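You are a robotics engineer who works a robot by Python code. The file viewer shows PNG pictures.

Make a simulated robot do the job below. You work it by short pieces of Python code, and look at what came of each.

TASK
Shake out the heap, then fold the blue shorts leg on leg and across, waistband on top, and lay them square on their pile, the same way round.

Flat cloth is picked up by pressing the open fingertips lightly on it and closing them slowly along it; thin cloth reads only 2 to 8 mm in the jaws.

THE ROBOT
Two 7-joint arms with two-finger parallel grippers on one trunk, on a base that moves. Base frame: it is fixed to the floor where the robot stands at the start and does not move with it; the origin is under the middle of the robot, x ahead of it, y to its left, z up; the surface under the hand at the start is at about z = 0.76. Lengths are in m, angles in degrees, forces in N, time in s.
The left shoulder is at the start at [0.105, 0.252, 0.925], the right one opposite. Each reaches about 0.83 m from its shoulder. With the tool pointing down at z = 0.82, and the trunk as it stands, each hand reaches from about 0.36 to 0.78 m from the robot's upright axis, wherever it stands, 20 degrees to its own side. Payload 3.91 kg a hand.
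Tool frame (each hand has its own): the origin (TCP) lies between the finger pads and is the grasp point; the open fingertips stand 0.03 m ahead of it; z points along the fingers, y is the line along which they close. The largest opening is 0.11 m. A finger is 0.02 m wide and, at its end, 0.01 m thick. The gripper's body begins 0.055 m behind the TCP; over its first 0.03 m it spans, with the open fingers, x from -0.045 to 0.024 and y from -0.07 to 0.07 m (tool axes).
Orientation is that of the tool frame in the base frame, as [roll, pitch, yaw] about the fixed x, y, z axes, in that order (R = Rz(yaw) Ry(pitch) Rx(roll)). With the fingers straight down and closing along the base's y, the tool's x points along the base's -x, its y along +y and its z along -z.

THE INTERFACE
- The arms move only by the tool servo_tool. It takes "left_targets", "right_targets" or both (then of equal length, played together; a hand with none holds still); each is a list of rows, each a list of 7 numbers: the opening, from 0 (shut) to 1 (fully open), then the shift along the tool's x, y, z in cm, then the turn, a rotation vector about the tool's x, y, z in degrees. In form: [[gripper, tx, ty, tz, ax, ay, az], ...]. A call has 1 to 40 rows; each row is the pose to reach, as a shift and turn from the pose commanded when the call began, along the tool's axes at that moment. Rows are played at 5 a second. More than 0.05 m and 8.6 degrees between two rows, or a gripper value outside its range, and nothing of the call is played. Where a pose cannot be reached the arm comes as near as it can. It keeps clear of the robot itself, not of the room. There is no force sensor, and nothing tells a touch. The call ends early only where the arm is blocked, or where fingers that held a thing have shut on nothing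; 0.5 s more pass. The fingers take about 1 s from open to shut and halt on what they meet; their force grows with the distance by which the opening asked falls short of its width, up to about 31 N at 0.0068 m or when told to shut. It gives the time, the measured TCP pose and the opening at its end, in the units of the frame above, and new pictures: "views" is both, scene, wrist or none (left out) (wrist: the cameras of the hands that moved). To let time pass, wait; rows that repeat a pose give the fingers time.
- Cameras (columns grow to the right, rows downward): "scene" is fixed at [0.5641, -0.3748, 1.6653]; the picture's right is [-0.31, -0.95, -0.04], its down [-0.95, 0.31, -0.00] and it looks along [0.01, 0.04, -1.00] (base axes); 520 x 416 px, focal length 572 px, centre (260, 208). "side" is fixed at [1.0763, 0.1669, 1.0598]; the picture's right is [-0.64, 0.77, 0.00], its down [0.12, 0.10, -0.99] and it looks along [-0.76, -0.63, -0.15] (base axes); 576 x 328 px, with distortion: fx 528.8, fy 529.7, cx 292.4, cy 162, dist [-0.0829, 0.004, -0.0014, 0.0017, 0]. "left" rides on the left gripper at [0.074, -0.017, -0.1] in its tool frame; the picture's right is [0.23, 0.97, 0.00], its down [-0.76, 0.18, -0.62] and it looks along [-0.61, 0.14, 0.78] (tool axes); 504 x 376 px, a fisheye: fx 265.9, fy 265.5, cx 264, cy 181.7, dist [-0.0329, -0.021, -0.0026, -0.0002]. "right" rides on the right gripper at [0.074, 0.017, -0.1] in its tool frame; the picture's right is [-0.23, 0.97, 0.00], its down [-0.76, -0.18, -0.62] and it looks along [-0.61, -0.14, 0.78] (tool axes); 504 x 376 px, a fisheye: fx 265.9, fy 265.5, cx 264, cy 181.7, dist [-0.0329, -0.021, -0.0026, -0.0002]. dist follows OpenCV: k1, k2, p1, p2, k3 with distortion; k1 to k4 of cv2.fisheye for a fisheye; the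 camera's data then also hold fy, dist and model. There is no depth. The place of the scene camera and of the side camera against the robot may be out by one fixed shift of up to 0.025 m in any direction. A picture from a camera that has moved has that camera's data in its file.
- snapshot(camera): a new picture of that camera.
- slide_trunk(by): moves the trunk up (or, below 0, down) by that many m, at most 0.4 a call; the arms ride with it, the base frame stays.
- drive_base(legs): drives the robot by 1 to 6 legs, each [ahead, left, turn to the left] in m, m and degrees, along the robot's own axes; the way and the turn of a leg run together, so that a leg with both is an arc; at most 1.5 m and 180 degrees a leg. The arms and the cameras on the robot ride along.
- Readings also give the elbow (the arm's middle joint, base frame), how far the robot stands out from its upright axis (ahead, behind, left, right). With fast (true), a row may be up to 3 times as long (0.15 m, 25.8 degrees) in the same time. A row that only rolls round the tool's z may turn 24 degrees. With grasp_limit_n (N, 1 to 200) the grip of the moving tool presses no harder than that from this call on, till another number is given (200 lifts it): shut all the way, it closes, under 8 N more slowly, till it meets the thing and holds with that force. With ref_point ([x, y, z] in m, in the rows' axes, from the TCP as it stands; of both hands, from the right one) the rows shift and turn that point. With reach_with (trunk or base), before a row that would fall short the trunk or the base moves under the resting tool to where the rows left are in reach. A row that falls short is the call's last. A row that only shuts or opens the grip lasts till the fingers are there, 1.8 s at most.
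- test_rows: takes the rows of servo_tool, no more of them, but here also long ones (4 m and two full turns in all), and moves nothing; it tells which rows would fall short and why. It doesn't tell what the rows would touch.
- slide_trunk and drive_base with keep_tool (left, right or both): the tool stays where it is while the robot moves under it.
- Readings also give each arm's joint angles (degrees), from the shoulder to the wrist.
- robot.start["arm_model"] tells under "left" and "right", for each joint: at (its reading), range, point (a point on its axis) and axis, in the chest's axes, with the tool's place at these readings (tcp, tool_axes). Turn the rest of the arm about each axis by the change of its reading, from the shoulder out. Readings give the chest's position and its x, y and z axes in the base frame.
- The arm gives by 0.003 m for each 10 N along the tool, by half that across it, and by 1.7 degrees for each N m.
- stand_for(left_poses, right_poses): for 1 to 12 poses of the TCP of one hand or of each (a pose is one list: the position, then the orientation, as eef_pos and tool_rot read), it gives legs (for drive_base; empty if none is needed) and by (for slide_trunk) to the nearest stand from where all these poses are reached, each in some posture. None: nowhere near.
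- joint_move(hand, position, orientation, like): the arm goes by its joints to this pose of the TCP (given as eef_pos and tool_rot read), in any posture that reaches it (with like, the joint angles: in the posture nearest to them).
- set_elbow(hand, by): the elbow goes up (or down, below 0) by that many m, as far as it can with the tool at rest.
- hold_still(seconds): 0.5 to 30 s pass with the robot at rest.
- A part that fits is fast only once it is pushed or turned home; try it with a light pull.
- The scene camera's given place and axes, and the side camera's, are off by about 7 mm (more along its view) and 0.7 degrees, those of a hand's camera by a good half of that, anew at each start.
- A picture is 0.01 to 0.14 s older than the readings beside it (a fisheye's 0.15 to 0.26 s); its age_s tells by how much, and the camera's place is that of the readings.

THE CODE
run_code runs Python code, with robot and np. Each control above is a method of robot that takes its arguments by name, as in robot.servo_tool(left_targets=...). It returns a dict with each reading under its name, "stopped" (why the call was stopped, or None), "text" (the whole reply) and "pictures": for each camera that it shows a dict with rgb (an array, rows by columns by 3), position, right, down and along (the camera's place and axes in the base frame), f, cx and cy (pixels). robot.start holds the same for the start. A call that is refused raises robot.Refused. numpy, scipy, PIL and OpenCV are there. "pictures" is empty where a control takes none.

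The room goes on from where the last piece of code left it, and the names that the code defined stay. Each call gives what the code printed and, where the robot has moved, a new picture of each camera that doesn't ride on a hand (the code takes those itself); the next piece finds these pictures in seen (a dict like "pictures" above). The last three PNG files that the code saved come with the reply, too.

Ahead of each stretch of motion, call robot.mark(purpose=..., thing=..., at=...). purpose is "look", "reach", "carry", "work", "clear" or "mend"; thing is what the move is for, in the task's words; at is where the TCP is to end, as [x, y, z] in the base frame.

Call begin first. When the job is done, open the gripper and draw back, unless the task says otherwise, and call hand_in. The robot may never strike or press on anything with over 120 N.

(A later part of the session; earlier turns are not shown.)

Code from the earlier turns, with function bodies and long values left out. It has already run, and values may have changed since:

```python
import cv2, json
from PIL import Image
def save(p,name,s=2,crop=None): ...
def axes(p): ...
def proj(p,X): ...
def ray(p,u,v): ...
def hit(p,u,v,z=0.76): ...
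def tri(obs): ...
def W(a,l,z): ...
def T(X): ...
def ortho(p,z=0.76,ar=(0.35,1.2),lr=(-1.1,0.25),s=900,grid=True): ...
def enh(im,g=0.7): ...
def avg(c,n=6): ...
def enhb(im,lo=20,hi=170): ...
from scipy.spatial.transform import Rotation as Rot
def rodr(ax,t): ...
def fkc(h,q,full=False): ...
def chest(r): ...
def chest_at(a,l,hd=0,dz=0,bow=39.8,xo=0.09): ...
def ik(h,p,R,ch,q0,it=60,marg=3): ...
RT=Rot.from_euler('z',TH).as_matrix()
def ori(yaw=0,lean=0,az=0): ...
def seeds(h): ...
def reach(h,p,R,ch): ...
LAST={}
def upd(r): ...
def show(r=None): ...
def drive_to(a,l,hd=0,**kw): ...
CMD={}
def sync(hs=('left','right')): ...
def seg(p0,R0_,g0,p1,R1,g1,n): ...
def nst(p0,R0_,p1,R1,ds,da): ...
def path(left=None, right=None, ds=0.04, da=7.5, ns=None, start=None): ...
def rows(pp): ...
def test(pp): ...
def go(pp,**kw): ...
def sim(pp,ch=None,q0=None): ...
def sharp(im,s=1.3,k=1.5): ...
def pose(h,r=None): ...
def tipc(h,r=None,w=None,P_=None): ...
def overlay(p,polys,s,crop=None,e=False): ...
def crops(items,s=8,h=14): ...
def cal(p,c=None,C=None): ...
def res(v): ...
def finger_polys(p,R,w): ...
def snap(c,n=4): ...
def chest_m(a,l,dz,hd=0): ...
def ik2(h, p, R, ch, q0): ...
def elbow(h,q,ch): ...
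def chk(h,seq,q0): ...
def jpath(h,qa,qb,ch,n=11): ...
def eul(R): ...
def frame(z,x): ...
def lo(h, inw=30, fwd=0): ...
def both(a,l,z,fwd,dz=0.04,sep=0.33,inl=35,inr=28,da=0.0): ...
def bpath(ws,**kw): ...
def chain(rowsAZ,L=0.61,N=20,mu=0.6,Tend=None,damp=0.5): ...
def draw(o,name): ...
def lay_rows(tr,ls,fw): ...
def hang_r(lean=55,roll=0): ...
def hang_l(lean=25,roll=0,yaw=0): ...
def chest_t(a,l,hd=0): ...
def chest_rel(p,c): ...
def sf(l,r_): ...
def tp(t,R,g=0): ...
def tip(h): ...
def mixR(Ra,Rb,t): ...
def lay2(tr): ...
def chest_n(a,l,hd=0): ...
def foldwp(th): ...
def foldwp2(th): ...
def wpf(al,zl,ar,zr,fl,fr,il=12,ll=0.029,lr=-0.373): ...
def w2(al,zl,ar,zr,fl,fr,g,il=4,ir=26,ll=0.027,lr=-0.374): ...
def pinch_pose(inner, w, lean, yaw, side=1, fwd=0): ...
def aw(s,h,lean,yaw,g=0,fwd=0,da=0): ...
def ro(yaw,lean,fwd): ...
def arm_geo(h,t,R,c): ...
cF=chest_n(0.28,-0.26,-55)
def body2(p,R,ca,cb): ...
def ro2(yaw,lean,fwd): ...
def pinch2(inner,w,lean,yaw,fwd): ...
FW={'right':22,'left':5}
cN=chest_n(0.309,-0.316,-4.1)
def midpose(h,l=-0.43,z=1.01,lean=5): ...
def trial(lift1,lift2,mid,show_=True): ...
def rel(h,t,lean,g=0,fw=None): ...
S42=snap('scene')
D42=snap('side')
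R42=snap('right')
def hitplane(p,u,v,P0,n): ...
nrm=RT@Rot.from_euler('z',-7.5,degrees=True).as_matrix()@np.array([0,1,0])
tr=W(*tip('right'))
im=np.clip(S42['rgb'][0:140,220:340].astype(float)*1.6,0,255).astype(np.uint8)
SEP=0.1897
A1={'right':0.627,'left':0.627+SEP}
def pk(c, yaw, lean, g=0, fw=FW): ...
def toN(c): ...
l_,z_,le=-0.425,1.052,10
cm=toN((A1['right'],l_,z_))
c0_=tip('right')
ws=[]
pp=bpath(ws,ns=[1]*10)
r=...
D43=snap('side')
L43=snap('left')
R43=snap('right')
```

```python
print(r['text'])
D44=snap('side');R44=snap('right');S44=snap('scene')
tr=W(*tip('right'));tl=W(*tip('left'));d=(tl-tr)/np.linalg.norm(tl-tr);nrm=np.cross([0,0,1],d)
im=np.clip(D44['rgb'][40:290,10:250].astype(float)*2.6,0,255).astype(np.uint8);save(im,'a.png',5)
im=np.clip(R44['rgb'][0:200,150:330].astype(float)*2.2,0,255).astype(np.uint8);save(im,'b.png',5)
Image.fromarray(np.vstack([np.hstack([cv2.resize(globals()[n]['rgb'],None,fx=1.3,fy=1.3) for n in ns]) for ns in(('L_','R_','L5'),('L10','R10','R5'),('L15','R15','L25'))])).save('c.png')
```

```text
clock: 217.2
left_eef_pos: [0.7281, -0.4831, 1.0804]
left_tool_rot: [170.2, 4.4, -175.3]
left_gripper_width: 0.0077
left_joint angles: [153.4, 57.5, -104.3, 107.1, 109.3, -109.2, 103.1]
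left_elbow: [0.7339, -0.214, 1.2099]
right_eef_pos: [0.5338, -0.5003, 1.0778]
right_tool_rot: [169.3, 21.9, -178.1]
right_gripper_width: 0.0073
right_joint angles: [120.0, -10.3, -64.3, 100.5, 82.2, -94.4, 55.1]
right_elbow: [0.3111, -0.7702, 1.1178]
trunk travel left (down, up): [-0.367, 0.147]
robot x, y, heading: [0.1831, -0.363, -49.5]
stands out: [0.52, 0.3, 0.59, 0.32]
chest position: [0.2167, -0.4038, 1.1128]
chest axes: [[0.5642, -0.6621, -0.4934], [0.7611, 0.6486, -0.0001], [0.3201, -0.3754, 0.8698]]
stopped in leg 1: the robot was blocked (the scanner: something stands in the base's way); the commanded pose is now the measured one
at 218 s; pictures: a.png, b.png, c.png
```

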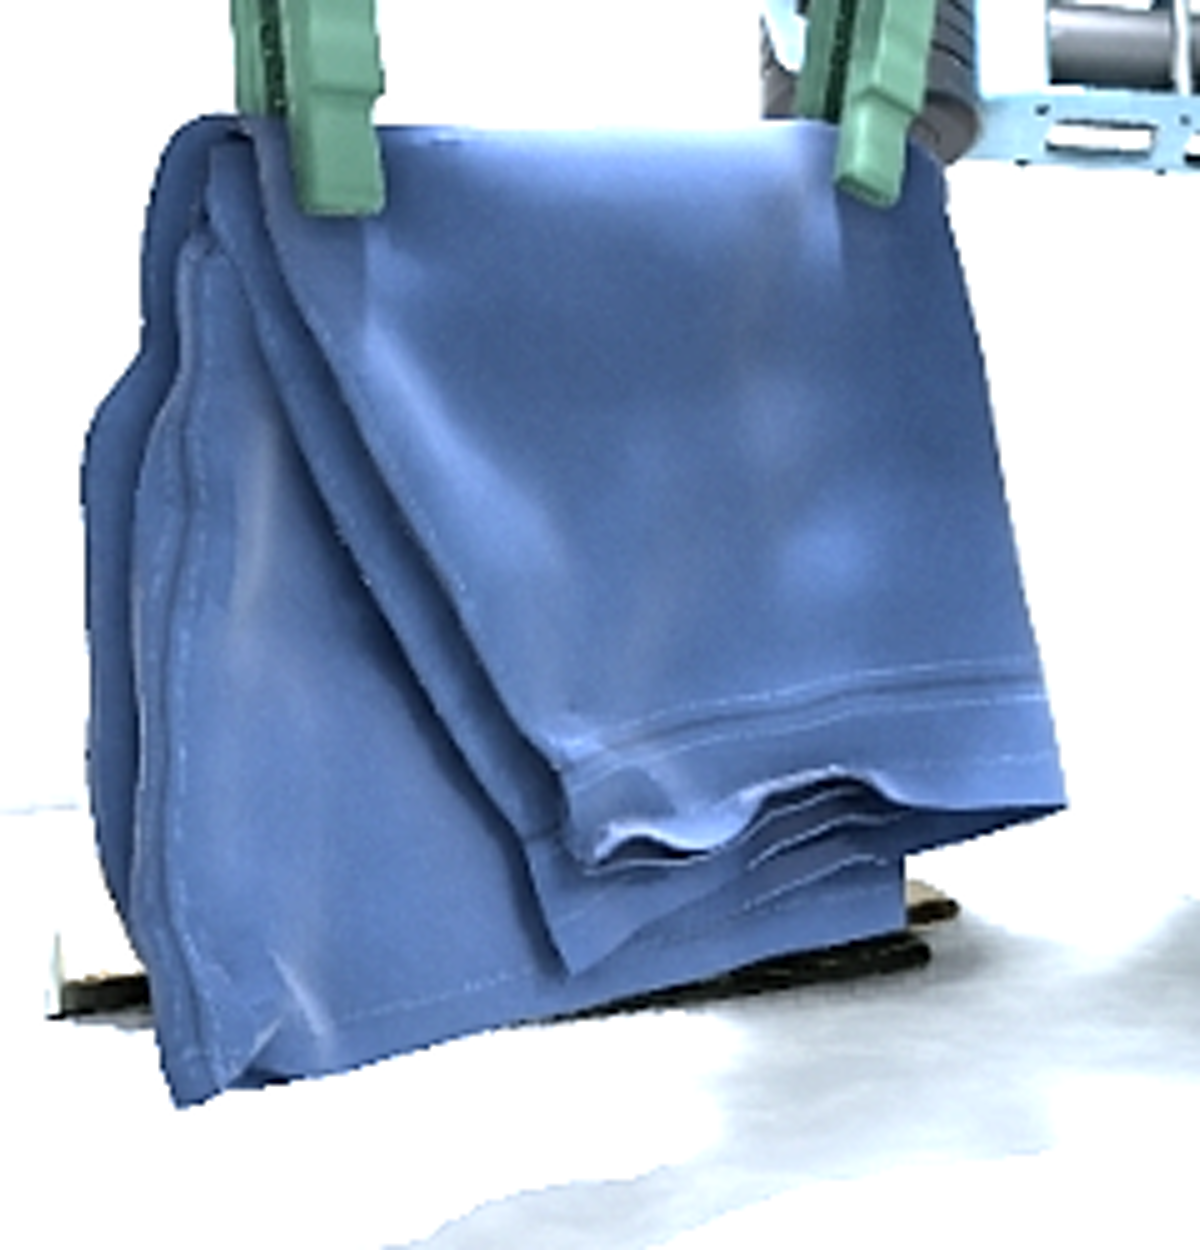

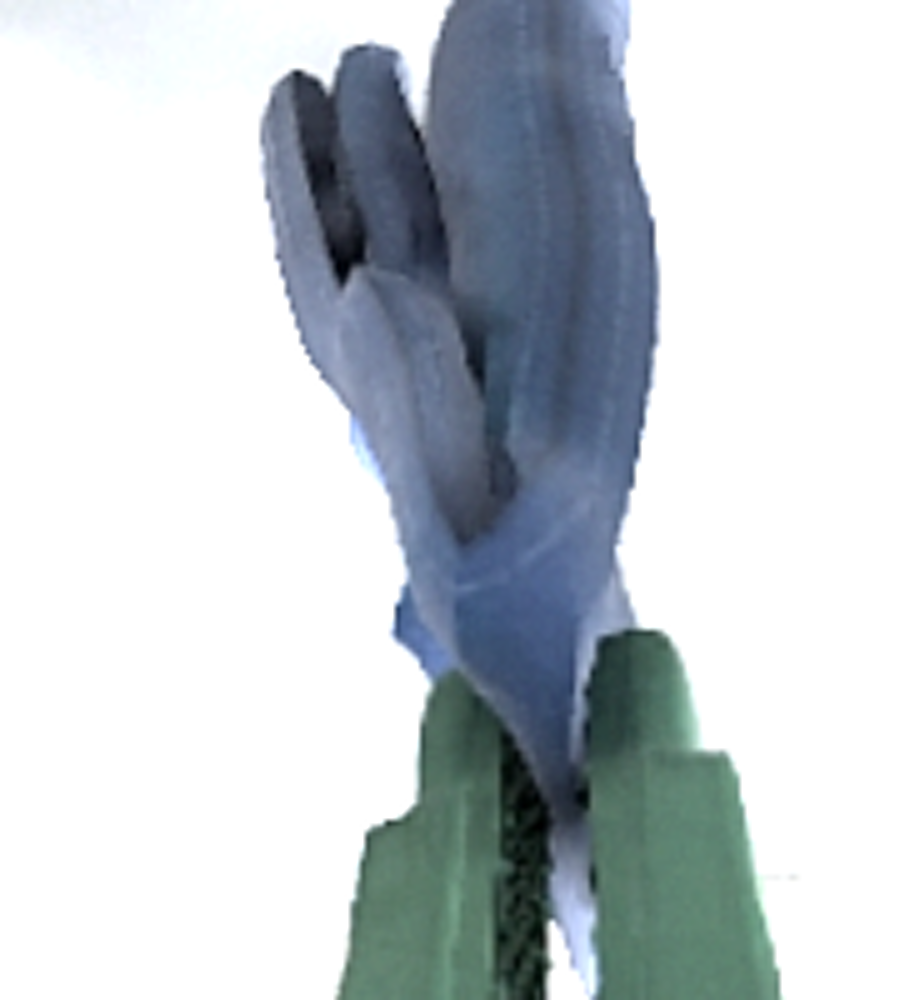

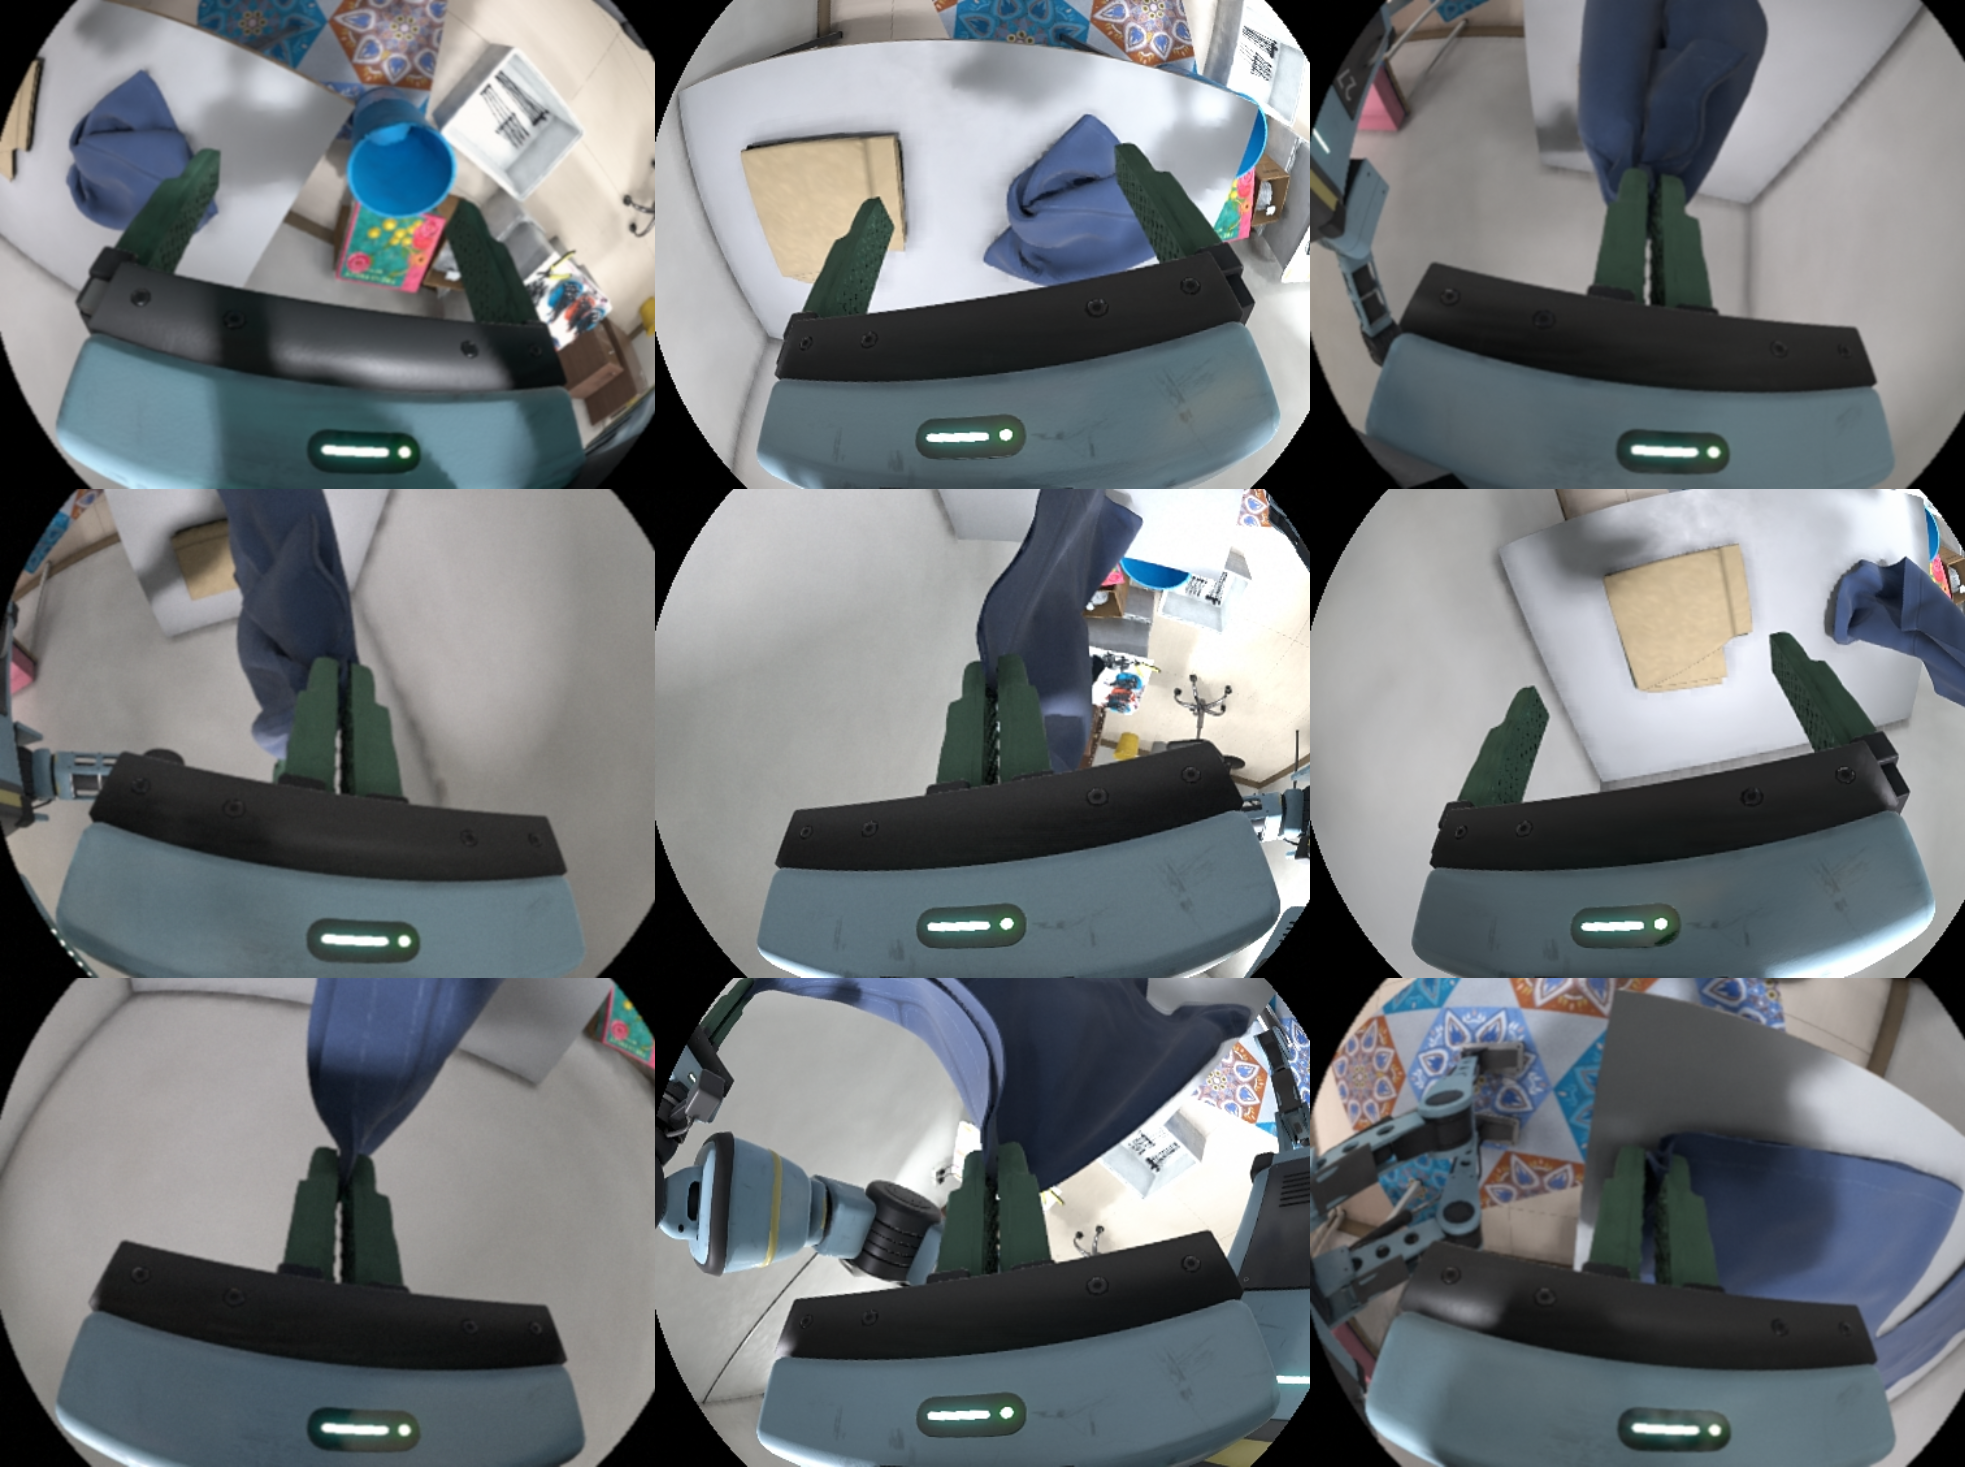

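```python
for nm,u,v,off in(('Lfingertip',340,212,0.012),('Rfingertip',865,195,0.012),('waist near corner',1066,806,0.03),('waist far top',590,868,0.02),('waist far low',570,972,0.01),('hem near corner',905,925,-0.01),('hem far',180,1105,0.0),('inner apex',205,250,0)):
    print(nm,[np.round(T(hitplane(D44,10+(u+.5)/5-.5,40+(v+.5)/5-.5,tr+nrm*(off+d_),nrm)),3) for d_ in(-0.015,0,0.015)])
cNow=chest_n(0.2883,-0.2866,-31.1)
for st in((0.288,-0.287,-50),(0.28,-0.29,-55),(0.28,-0.295,-60),(0.27,-0.285,-58),(0.26,-0.275,-55),(0.26,-0.28,-60),(0.29,-0.305,-62),(0.30,-0.32,-65)):
    c=chest_n(*st);h_=np.radians(st[2]);dl=np.array([0.5-st[0],-0.07-st[1]])
    print(st,'leg dist %.3f fwd %.3f left %.3f'%(np.linalg.norm(dl),dl@[np.cos(h_),np.sin(h_)],dl@[-np.sin(h_),np.cos(h_)]),'ride end',np.round(body2(tip('right'),np.eye(3),cNow,c)[0],3))
    for h in('right','left'):
        o=[]
        for t,le in(((A1[h],-0.44,1.04),10),((A1[h],-0.56,0.91),14),((A1[h],-0.655,0.805),20),((A1[h],-0.70,0.83),10)):
            R=ro2(0,le,FW[h]);dd,el=arm_geo(h,t,R,c)
            q,e=ik2(h,W(*t)-0.03*R[:,2],R,c,np.array(LAST[h+'_joint angles']))
            o.append('e%.3f q2 %d q4 %d'%(e,q[1],q[3])+(' el %.3f'%el if h=='right' and el else ''))
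        print('   ',h,o)
```

```text
Lfingertip [array([ 0.835, -0.23 ,  1.052]), array([ 0.838, -0.212,  1.052]), array([ 0.841, -0.194,  1.053])]
Rfingertip [array([ 0.663, -0.305,  1.054]), array([ 0.671, -0.285,  1.054]), array([ 0.678, -0.266,  1.054])]
waist near corner [array([ 0.595, -0.315,  0.846]), array([ 0.605, -0.294,  0.852]), array([ 0.614, -0.274,  0.857])]
waist far top [array([ 0.776, -0.247,  0.865]), array([ 0.78 , -0.229,  0.87 ]), array([ 0.785, -0.21 ,  0.875])]
waist far low [array([ 0.781, -0.255,  0.833]), array([ 0.786, -0.237,  0.838]), array([ 0.79 , -0.219,  0.844])]
hem near corner [array([ 0.647, -0.335,  0.807]), array([ 0.655, -0.316,  0.813]), array([ 0.662, -0.296,  0.819])]
hem far [array([ 0.894, -0.217,  0.825]), array([ 0.895, -0.2  ,  0.83 ]), array([ 0.897, -0.183,  0.836])]
inner apex [array([ 0.869, -0.228,  1.043]), array([ 0.872, -0.211,  1.044]), array([ 0.874, -0.193,  1.044])]
(0.288, -0.287, -50) leg dist 0.303 fwd -0.030 left 0.302 ride end [ 0.648 -0.422  1.05 ]
    right ['e0.000 q2 0 q4 107 el -0.728', 'e0.000 q2 16 q4 109 el -0.798', 'e0.000 q2 24 q4 96 el -0.815', 'e0.000 q2 25 q4 96 el -0.819']
    left ['e0.000 q2 51 q4 106', 'e0.000 q2 30 q4 85', 'e0.000 q2 5 q4 41', 'e0.000 q2 4 q4 39']
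(0.28, -0.29, -55) leg dist 0.311 fwd -0.054 left 0.306 ride end [ 0.627 -0.455  1.05 ]
    right ['e0.000 q2 -6 q4 101 el -0.712', 'e0.000 q2 8 q4 103 el -0.780', 'e0.000 q2 15 q4 88 el -0.796', 'e0.000 q2 16 q4 89 el -0.800']
    left ['e0.000 q2 60 q4 110', 'e0.000 q2 39 q4 91', 'e0.000 q2 16 q4 53', 'e0.000 q2 16 q4 52']
(0.28, -0.295, -60) leg dist 0.315 fwd -0.085 left 0.303 ride end [ 0.612 -0.49   1.05 ]
    right ['e0.000 q2 -11 q4 97 el -0.699', 'e0.000 q2 2 q4 98 el -0.765', 'e0.000 q2 8 q4 83 el -0.779', 'e0.000 q2 9 q4 83 el -0.783']
    left ['e0.000 q2 69 q4 115', 'e0.000 q2 49 q4 98', 'e0.000 q2 27 q4 65', 'e0.000 q2 27 q4 64']
(0.27, -0.285, -58) leg dist 0.315 fwd -0.060 left 0.309 ride end [ 0.608 -0.468  1.05 ]
    right ['e0.000 q2 -9 q4 96 el -0.696', 'e0.000 q2 4 q4 97 el -0.760', 'e0.000 q2 9 q4 81 el -0.774', 'e0.000 q2 10 q4 81 el -0.778']
    left ['e0.000 q2 64 q4 110', 'e0.000 q2 44 q4 92', 'e0.000 q2 21 q4 55', 'e0.000 q2 21 q4 54']
(0.26, -0.275, -55) leg dist 0.316 fwd -0.030 left 0.314 ride end [ 0.607 -0.44   1.05 ]
    right ['e0.000 q2 -7 q4 96 el -0.695', 'e0.000 q2 7 q4 97 el -0.760', 'e0.000 q2 12 q4 81 el -0.773', 'e0.000 q2 13 q4 81 el -0.777']
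    left ['e0.000 q2 58 q4 105', 'e0.000 q2 37 q4 84', 'e0.000 q2 11 q4 41', 'e0.000 q2 11 q4 39']
(0.26, -0.28, -60) leg dist 0.319 fwd -0.062 left 0.313 ride end [ 0.592 -0.475  1.05 ]
    right ['e0.000 q2 -12 q4 92 el -0.682', 'e0.000 q2 0 q4 92 el -0.744', 'e0.000 q2 4 q4 75 el -0.755', 'e0.000 q2 5 q4 75 el -0.759']
    left ['e0.000 q2 67 q4 110', 'e0.000 q2 47 q4 92', 'e0.000 q2 24 q4 55', 'e0.000 q2 23 q4 54']
(0.29, -0.305, -62) leg dist 0.315 fwd -0.109 left 0.296 ride end [ 0.614 -0.512  1.05 ]
    right ['e0.000 q2 -13 q4 98 el -0.702', 'e0.000 q2 0 q4 99 el -0.769', 'e0.000 q2 6 q4 84 el -0.784', 'e0.000 q2 7 q4 84 el -0.788']
    left ['e0.000 q2 73 q4 119', 'e0.000 q2 54 q4 103', 'e0.000 q2 32 q4 73', 'e0.000 q2 32 q4 72']
(0.3, -0.32, -65) leg dist 0.320 fwd -0.142 left 0.287 ride end [ 0.613 -0.543  1.05 ]
    right ['e0.000 q2 -16 q4 98 el -0.705', 'e0.000 q2 -2 q4 99 el -0.773', 'e0.000 q2 4 q4 85 el -0.789', 'e0.000 q2 4 q4 85 el -0.793']
    left ['e0.018 q2 79 q4 125', 'e0.000 q2 61 q4 111', 'e0.000 q2 40 q4 83', 'e0.000 q2 40 q4 82']
at 218 s; pictures: none, as the robot has not moved
```

```python
ST=(0.257,-0.275,-58);cF=chest_n(*ST);cN=cNow
ws=[]
for c,le,g in(((A1['right'],-0.44,1.04),10,0),((A1['right'],-0.47,0.99),10,0),((A1['right'],-0.56,0.90),14,0),((A1['right'],-0.655,0.805),20,0),((A1['right'],-0.70,0.83),10,0.3)):
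    ws.append(tuple((*body2(p,R,cF,cN),g_) for p,R,g_ in pk(c,0,le,g)))
pp=bpath(ws,ns=[2,1,3,3,2]);sim(pp);tx=robot.test_rows(**rows(pp))['text'];print(tx)
if 'every row' in tx:
    robot.mark(purpose='carry',thing='folded blue shorts to their pile',at=[float(v) for v in W(*body2(T(CMD['right'][0]),np.eye(3),cN,cF)[0])])
    r=drive_to(*ST);print(r['stopped']);sync();show()
    print('tips',tip('right'),tip('left'))
    S45=snap('scene');D45=snap('side');L45=snap('left');R45=snap('right')
    Image.fromarray(np.hstack([cv2.resize(p['rgb'],None,fx=1.8,fy=1.8,interpolation=cv2.INTER_CUBIC) for p in(L45,R45)])).save('a.png')
    save(D45,'c.png',2.5)
```

```text
left max err 0.0001 at 7 q end [ 122.   17. -110.   46.   99.  -87.   85.]
right max err 0.0001 at 8 q end [101.   7. -75.  76.  76. -74.   9.]
every row is in reach
None
stopped None clock 219.7
left T [ 0.7801 -0.473   1.0804] rot [170.2, 4.4, 158.0] w 0.0077 q [153.4, 57.5, -104.3, 107.1, 109.3, -109.2, 103.1] elb [ 0.8236 -0.2074  1.2102]
right T [ 0.5851 -0.4621  1.0778] rot [169.3, 21.9, 155.1] w 0.0071 q [120.0, -10.3, -64.3, 100.5, 82.2, -94.4, 55.1] elb [ 0.3242 -0.6962  1.1181]
base [ 0.2592 -0.2785] -57.8 chest [ 0.2854 -0.3206  1.1126] bow 29.570887192939438 [-0.367, 0.147] [0.52, 0.3, 0.59, 0.32]
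tips [ 0.5966 -0.4579  1.0504] [ 0.7827 -0.4681  1.0509]
at 222 s; pictures: scene, side, a.png, c.png
```

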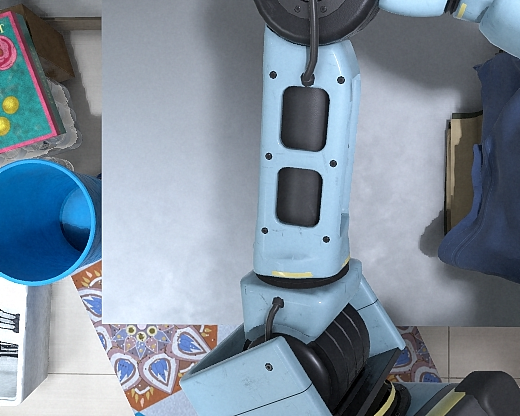

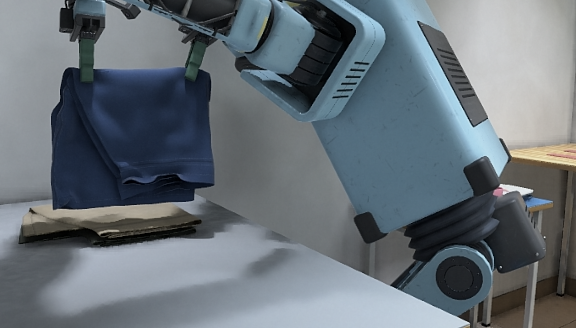

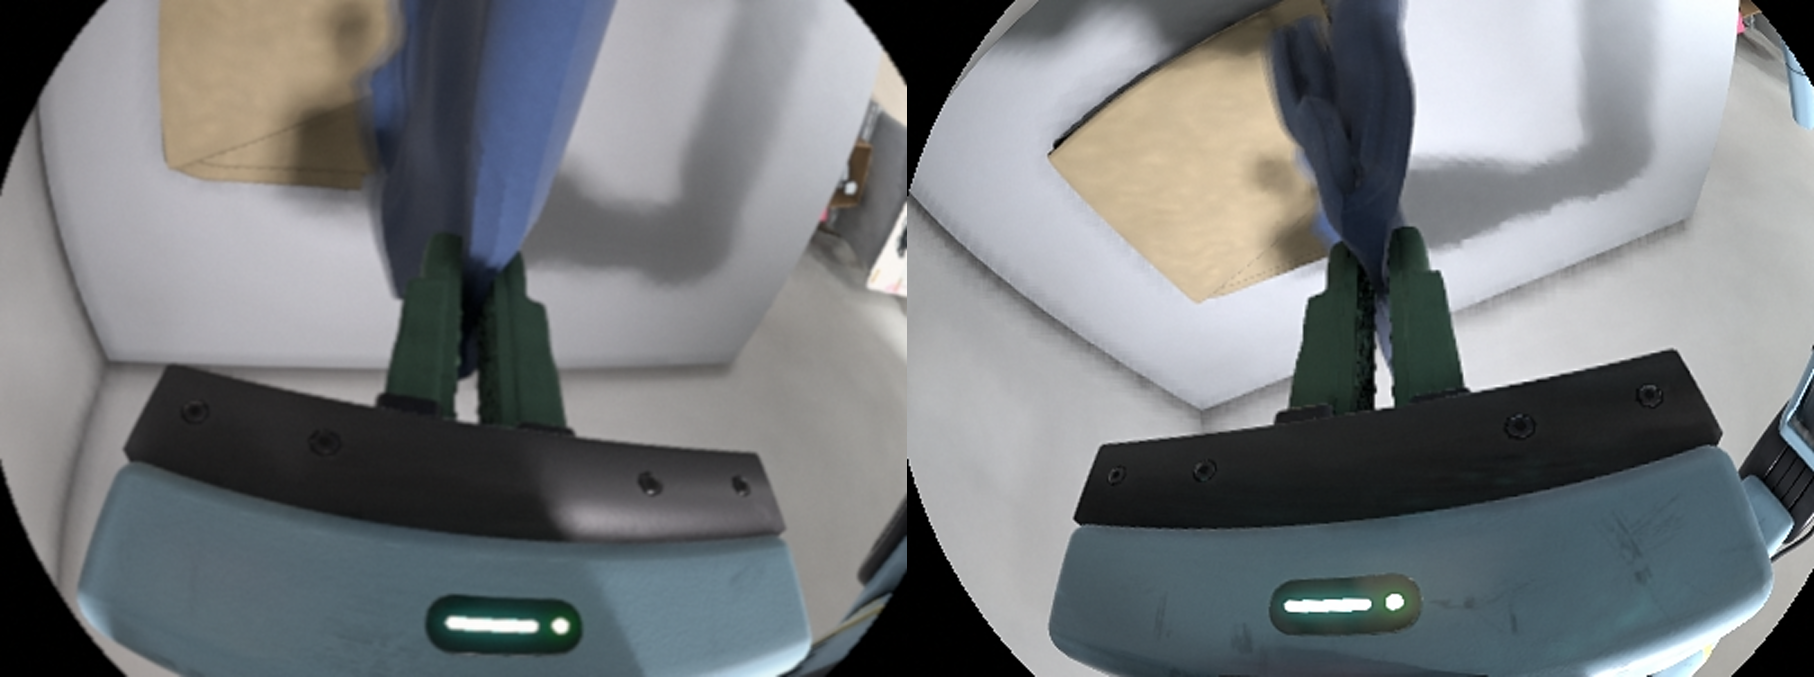

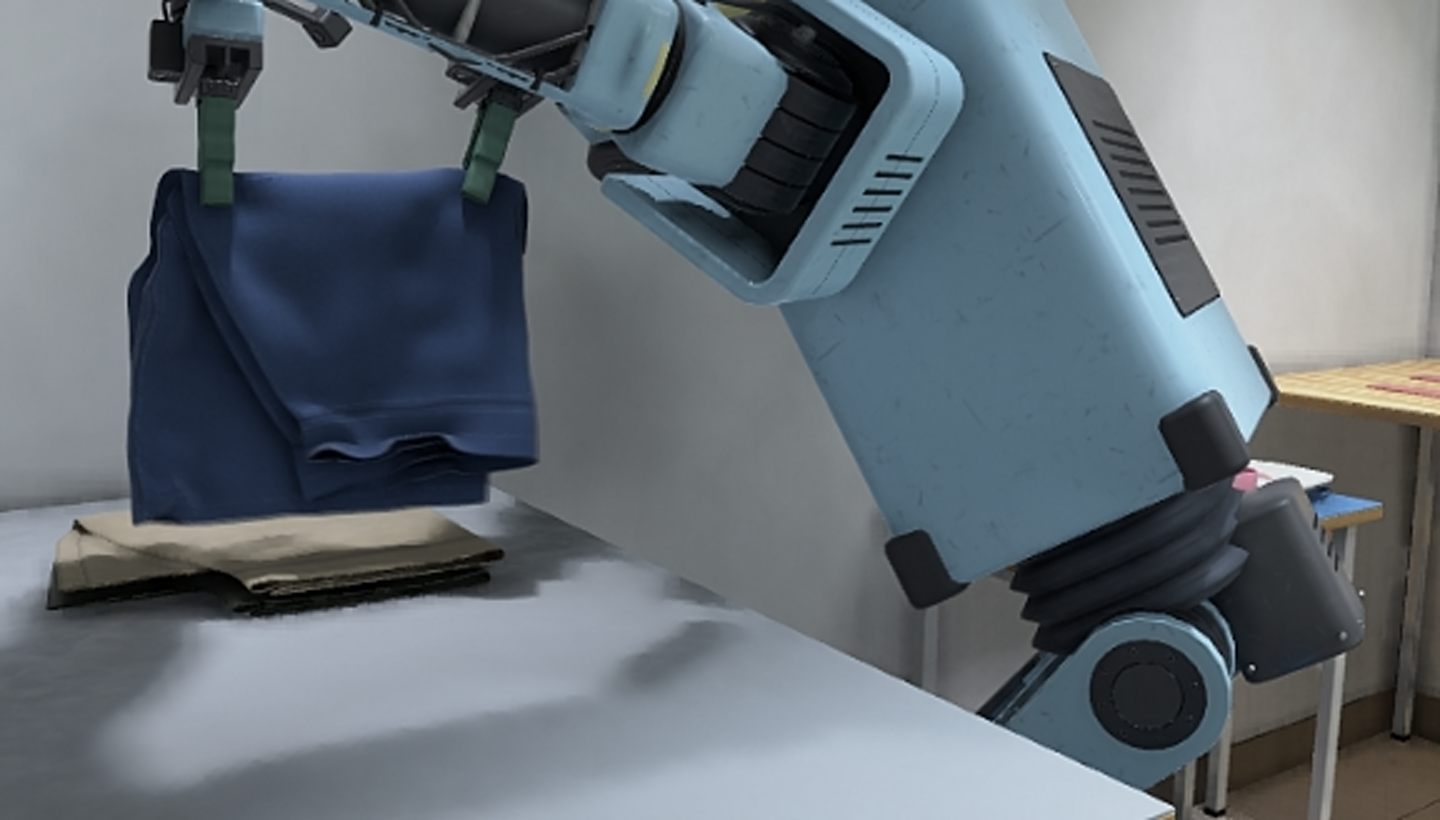

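```python
S46=snap('scene');D46=snap('side');R46=snap('right');L46=snap('left')
im=np.clip(S46['rgb'][20:300,410:520].astype(float)*1.7,0,255).astype(np.uint8)
im0=np.clip(S45['rgb'][20:300,410:520].astype(float)*1.7,0,255).astype(np.uint8)
save(np.hstack([im,im0]),'a.png',5)
im=np.clip(D46['rgb'][50:260,0:240].astype(float)*2.2,0,255).astype(np.uint8);save(im,'b.png',5)
Image.fromarray(np.hstack([ortho(p,0.785,(0.5,0.98),(-0.8,-0.35),1300) for p in(L46,R46,S46)])).save('c.png')
```

```text
at 224 s; pictures: a.png, b.png, c.png
```

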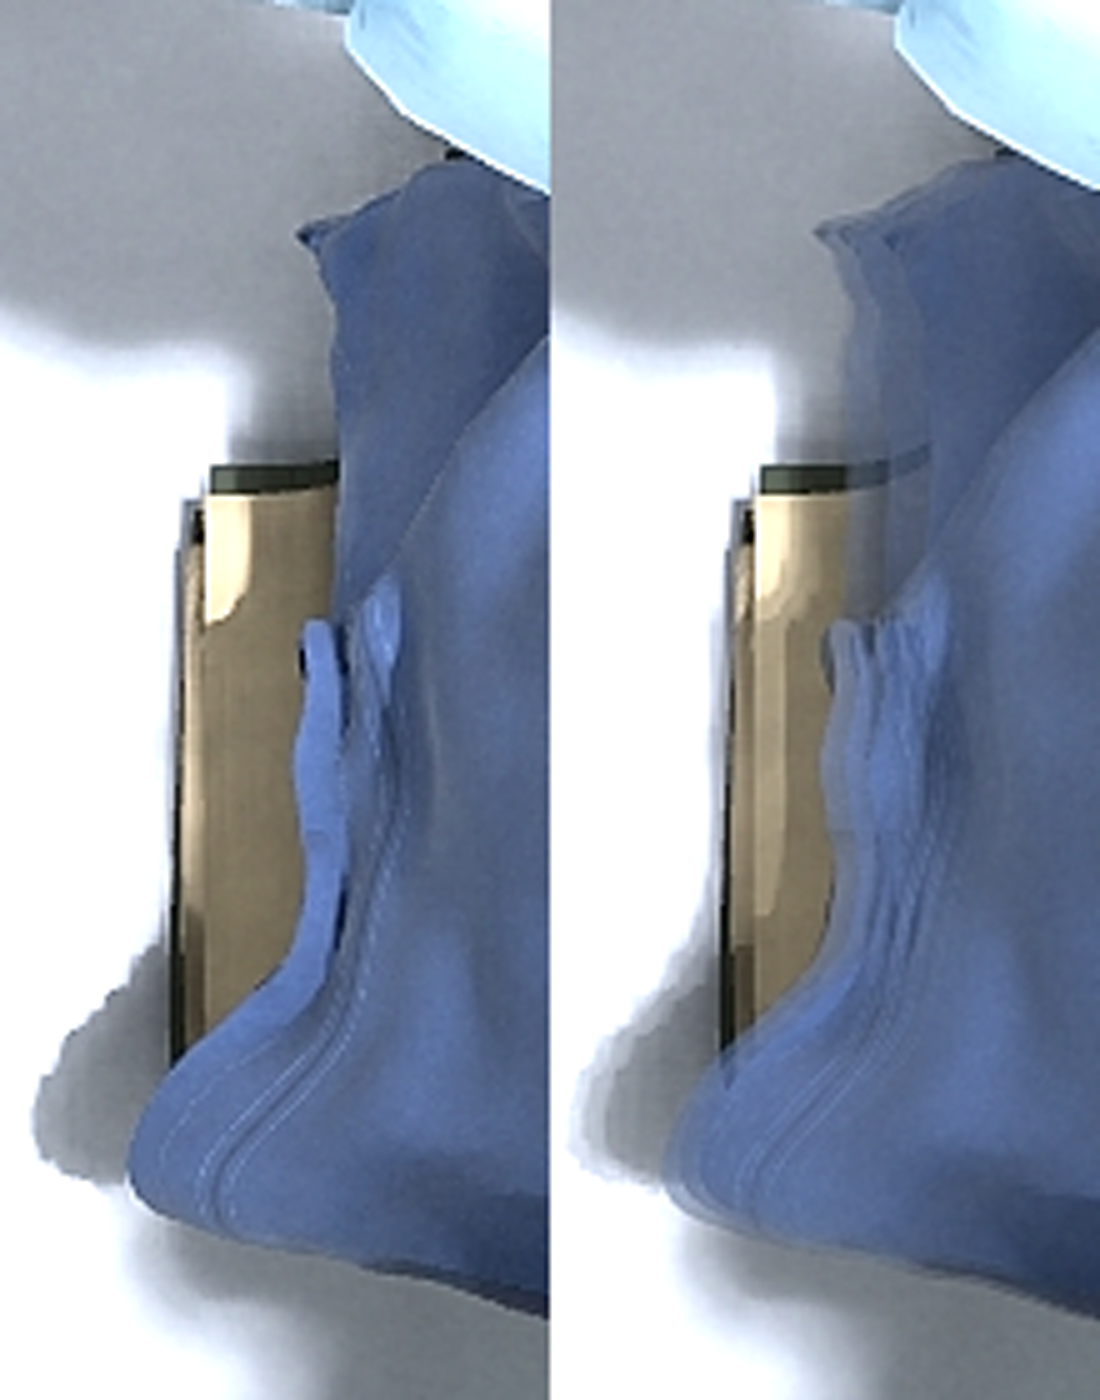

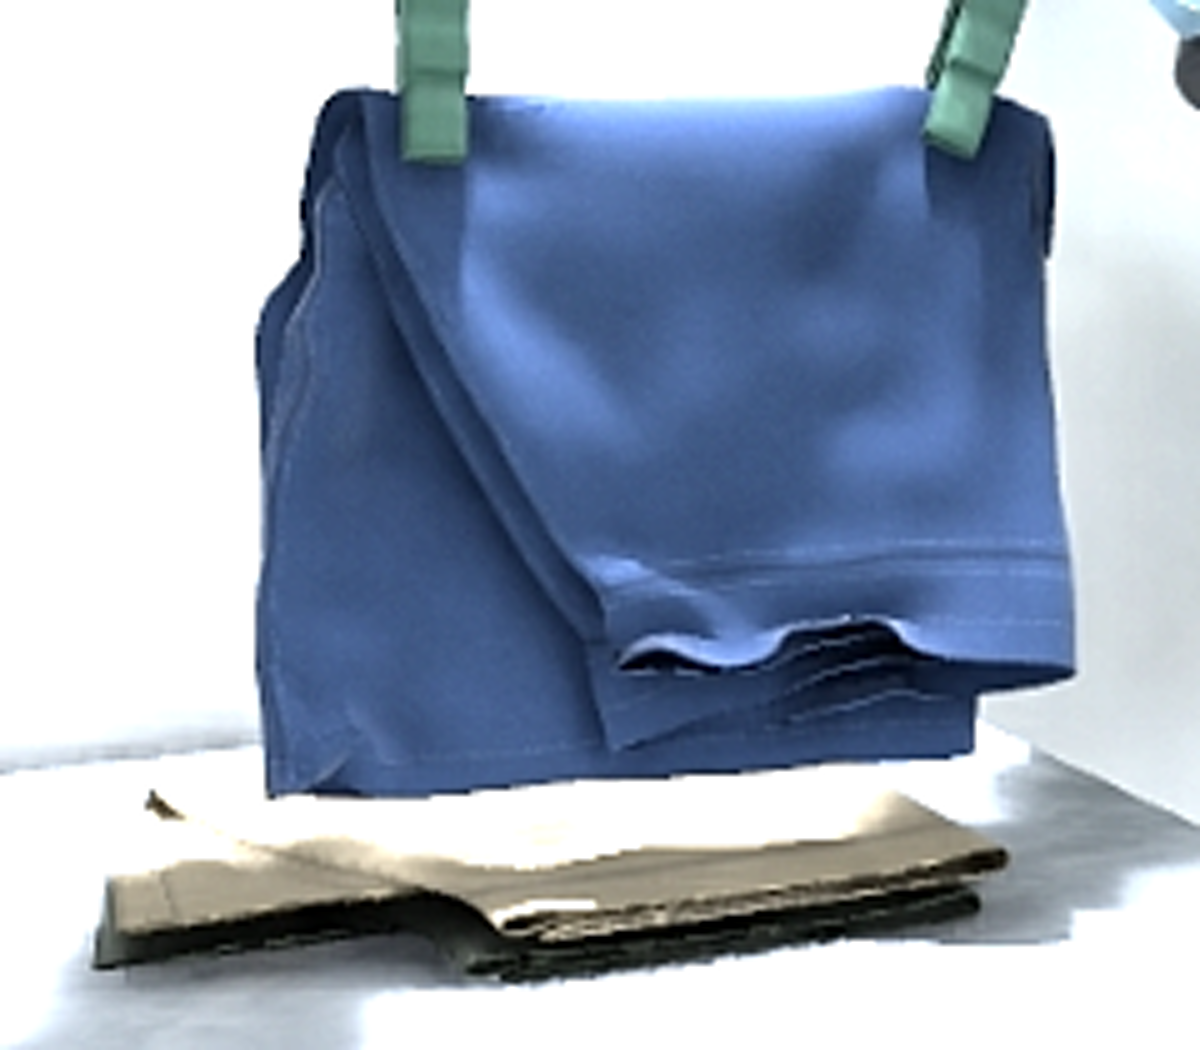

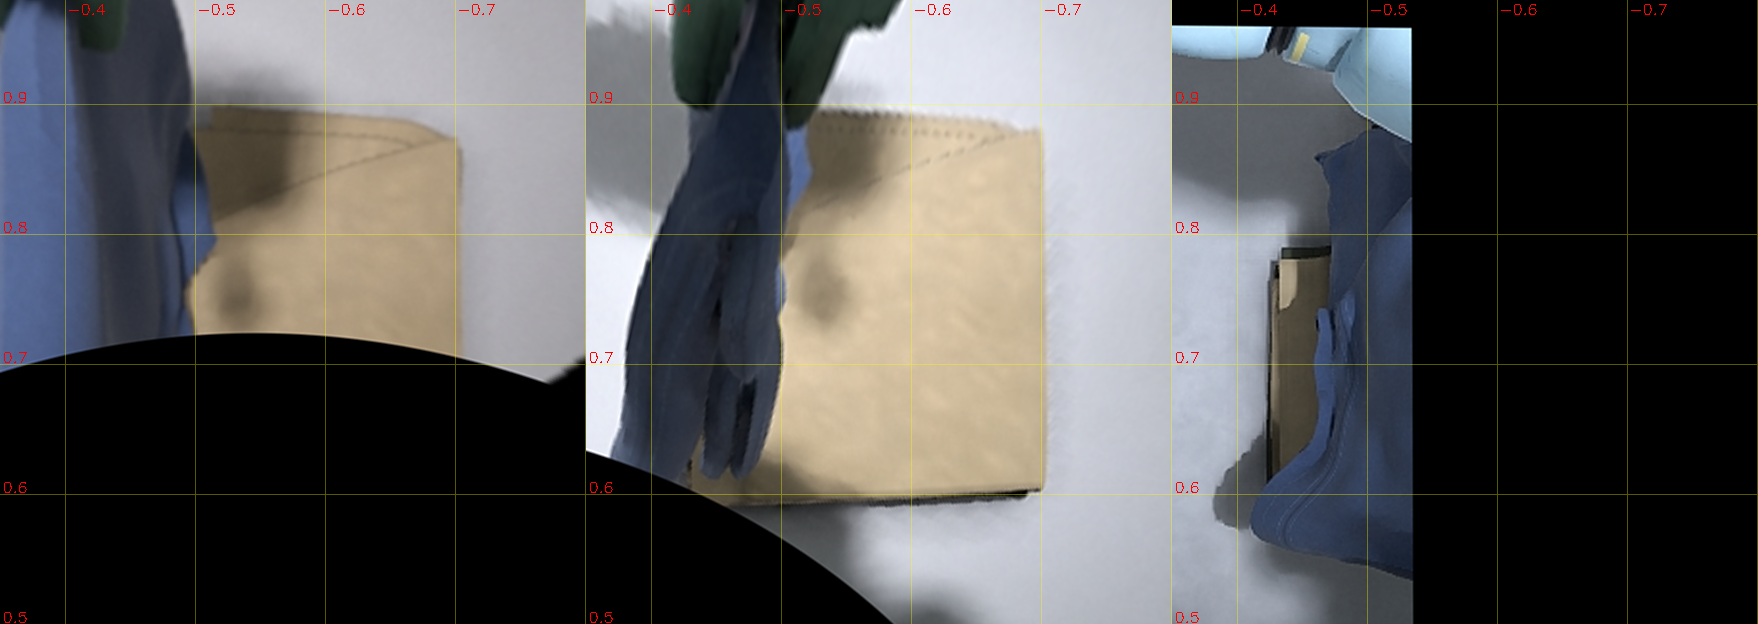

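```python
def S_(u,v,p=None): return (p or S46,410+(u+.5)/5-.5,20+(v+.5)/5-.5)
def Dd(u,v,p=None): return (p or D46,(u+.5)/5-.5,50+(v+.5)/5-.5)
for nm,s,d_ in(('hem far',(298,235),(270,797)),('waist far top',(305,622),(615,668)),('waist near',(140,1205),(1075,668)),('pile waist far',(210,495),(497,920))):
    X,e=tri([S_(*s),Dd(*d_)]);print(nm,np.round(T(X),3),e)
for nm,s,z in(('waist mid',(305,850),0.868),('hem mid',(338,450),0.82)):
    print(nm,np.round(T(hit(*S_(*s),z)),3))
tr=W(*tip('right'));tl=W(*tip('left'));d=(tl-tr)/np.linalg.norm(tl-tr);nrm=np.cross([0,0,1],d)
for nm,u,v,off in(('Lf',435,160,0.013),('Rf',950,150,0.013),('hem near',975,748,0),('hem mid',600,785,0),('waist far low',615,748,0.005),('apex near',1045,115,0),('apex far',340,95,0),('apex mid',700,100,0),('near edge mid',1052,400,0.02),('far bulge',258,340,-0.02)):
    print(nm,np.round(T(hitplane(*Dd(u,v),tr+nrm*off,nrm)),3))
print(tip('right'),tip('left'))
```

```text
hem far [ 0.849 -0.444  0.838] [array([ 0.7, -2.3]), array([2. , 0.4])]
waist far top [ 0.734 -0.434  0.872] [array([ 0.3, -0.6]), array([0.5, 0.1])]
waist near [ 0.575 -0.393  0.861] [array([ 0.3, -0.5]), array([ 0.4, -0. ])]
pile waist far [ 0.781 -0.434  0.787] [array([ 0.2, -0.4]), array([0.4, 0.1])]
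waist mid [ 0.671 -0.435  0.868]
hem mid [ 0.788 -0.46   0.82 ]
Lf [ 0.782 -0.455  1.051]
Rf [ 0.598 -0.445  1.051]
hem near [ 0.591 -0.458  0.82 ]
hem mid [ 0.735 -0.465  0.823]
waist far low [ 0.73  -0.46   0.837]
apex near [ 0.555 -0.456  1.064]
apex far [ 0.809 -0.47   1.073]
apex mid [ 0.686 -0.463  1.07 ]
near edge mid [ 0.563 -0.436  0.957]
far bulge [ 0.839 -0.491  0.99 ]
[ 0.5966 -0.4579  1.0504] [ 0.7827 -0.4681  1.0509]
at 224 s; pictures: none, as the robot has not moved
```

```python
SEP=0.188
ws=[pk((0.622,-0.460,1.046),-0.8,10),pk((0.631,-0.464,1.03),0,10),pk((0.632,-0.471,1.015),0,10),pk((0.632,-0.495,0.985),0,11),pk((0.633,-0.525,0.96),0,12)]
pp=bpath(ws,ns=[2,2,1,2,2]);tx=robot.test_rows(**rows(pp))['text'];print(tx)
if 'every row' in tx:
    robot.mark(purpose='carry',thing='lay the blue shorts on their pile',at=[float(v) for v in W(*pk((0.636,-0.657,0.815),0,20)[1][0])])
    go(pp)
S47=snap('scene');D47=snap('side');R47=snap('right');L47=snap('left')
im=np.clip(S47['rgb'][20:300,410:520].astype(float)*1.7,0,255).astype(np.uint8);save(im,'a.png',4)
im=np.clip(D47['rgb'][80:260,0:240].astype(float)*2.0,0,255).astype(np.uint8);save(im,'b.png',5)
Image.fromarray(np.hstack([cv2.resize(p['rgb'],None,fx=1.8,fy=1.8,interpolation=cv2.INTER_CUBIC) for p in(L47,R47)])).save('c.png')
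```

```text
every row is in reach
left err mm [-1.4501  0.0218 -0.5328] deg 0.2
right err mm [ 0.3457  0.1213 -0.3077] deg 0.4
stopped None clock 225.9
left T [ 0.8169 -0.5312  0.9887] rot [168.1, 4.9, 160.4] w 0.0077 q [141.9, 50.2, -109.3, 95.2, 101.0, -99.6, 99.3] elb [ 0.8261 -0.2628  1.1829]
right T [ 0.6221 -0.5307  0.9869] rot [167.0, 21.8, 157.0] w 0.0071 q [109.5, -4.6, -70.4, 93.3, 76.7, -85.7, 38.0] elb [ 0.2993 -0.7162  1.0549]
base [ 0.259  -0.2786] -57.89999999999999 chest [ 0.2848 -0.3206  1.1127] bow 29.564299761178013 [-0.367, 0.147] [0.6, 0.3, 0.57, 0.31]
at 226 s; pictures: scene, side, a.png, b.png, c.png
```

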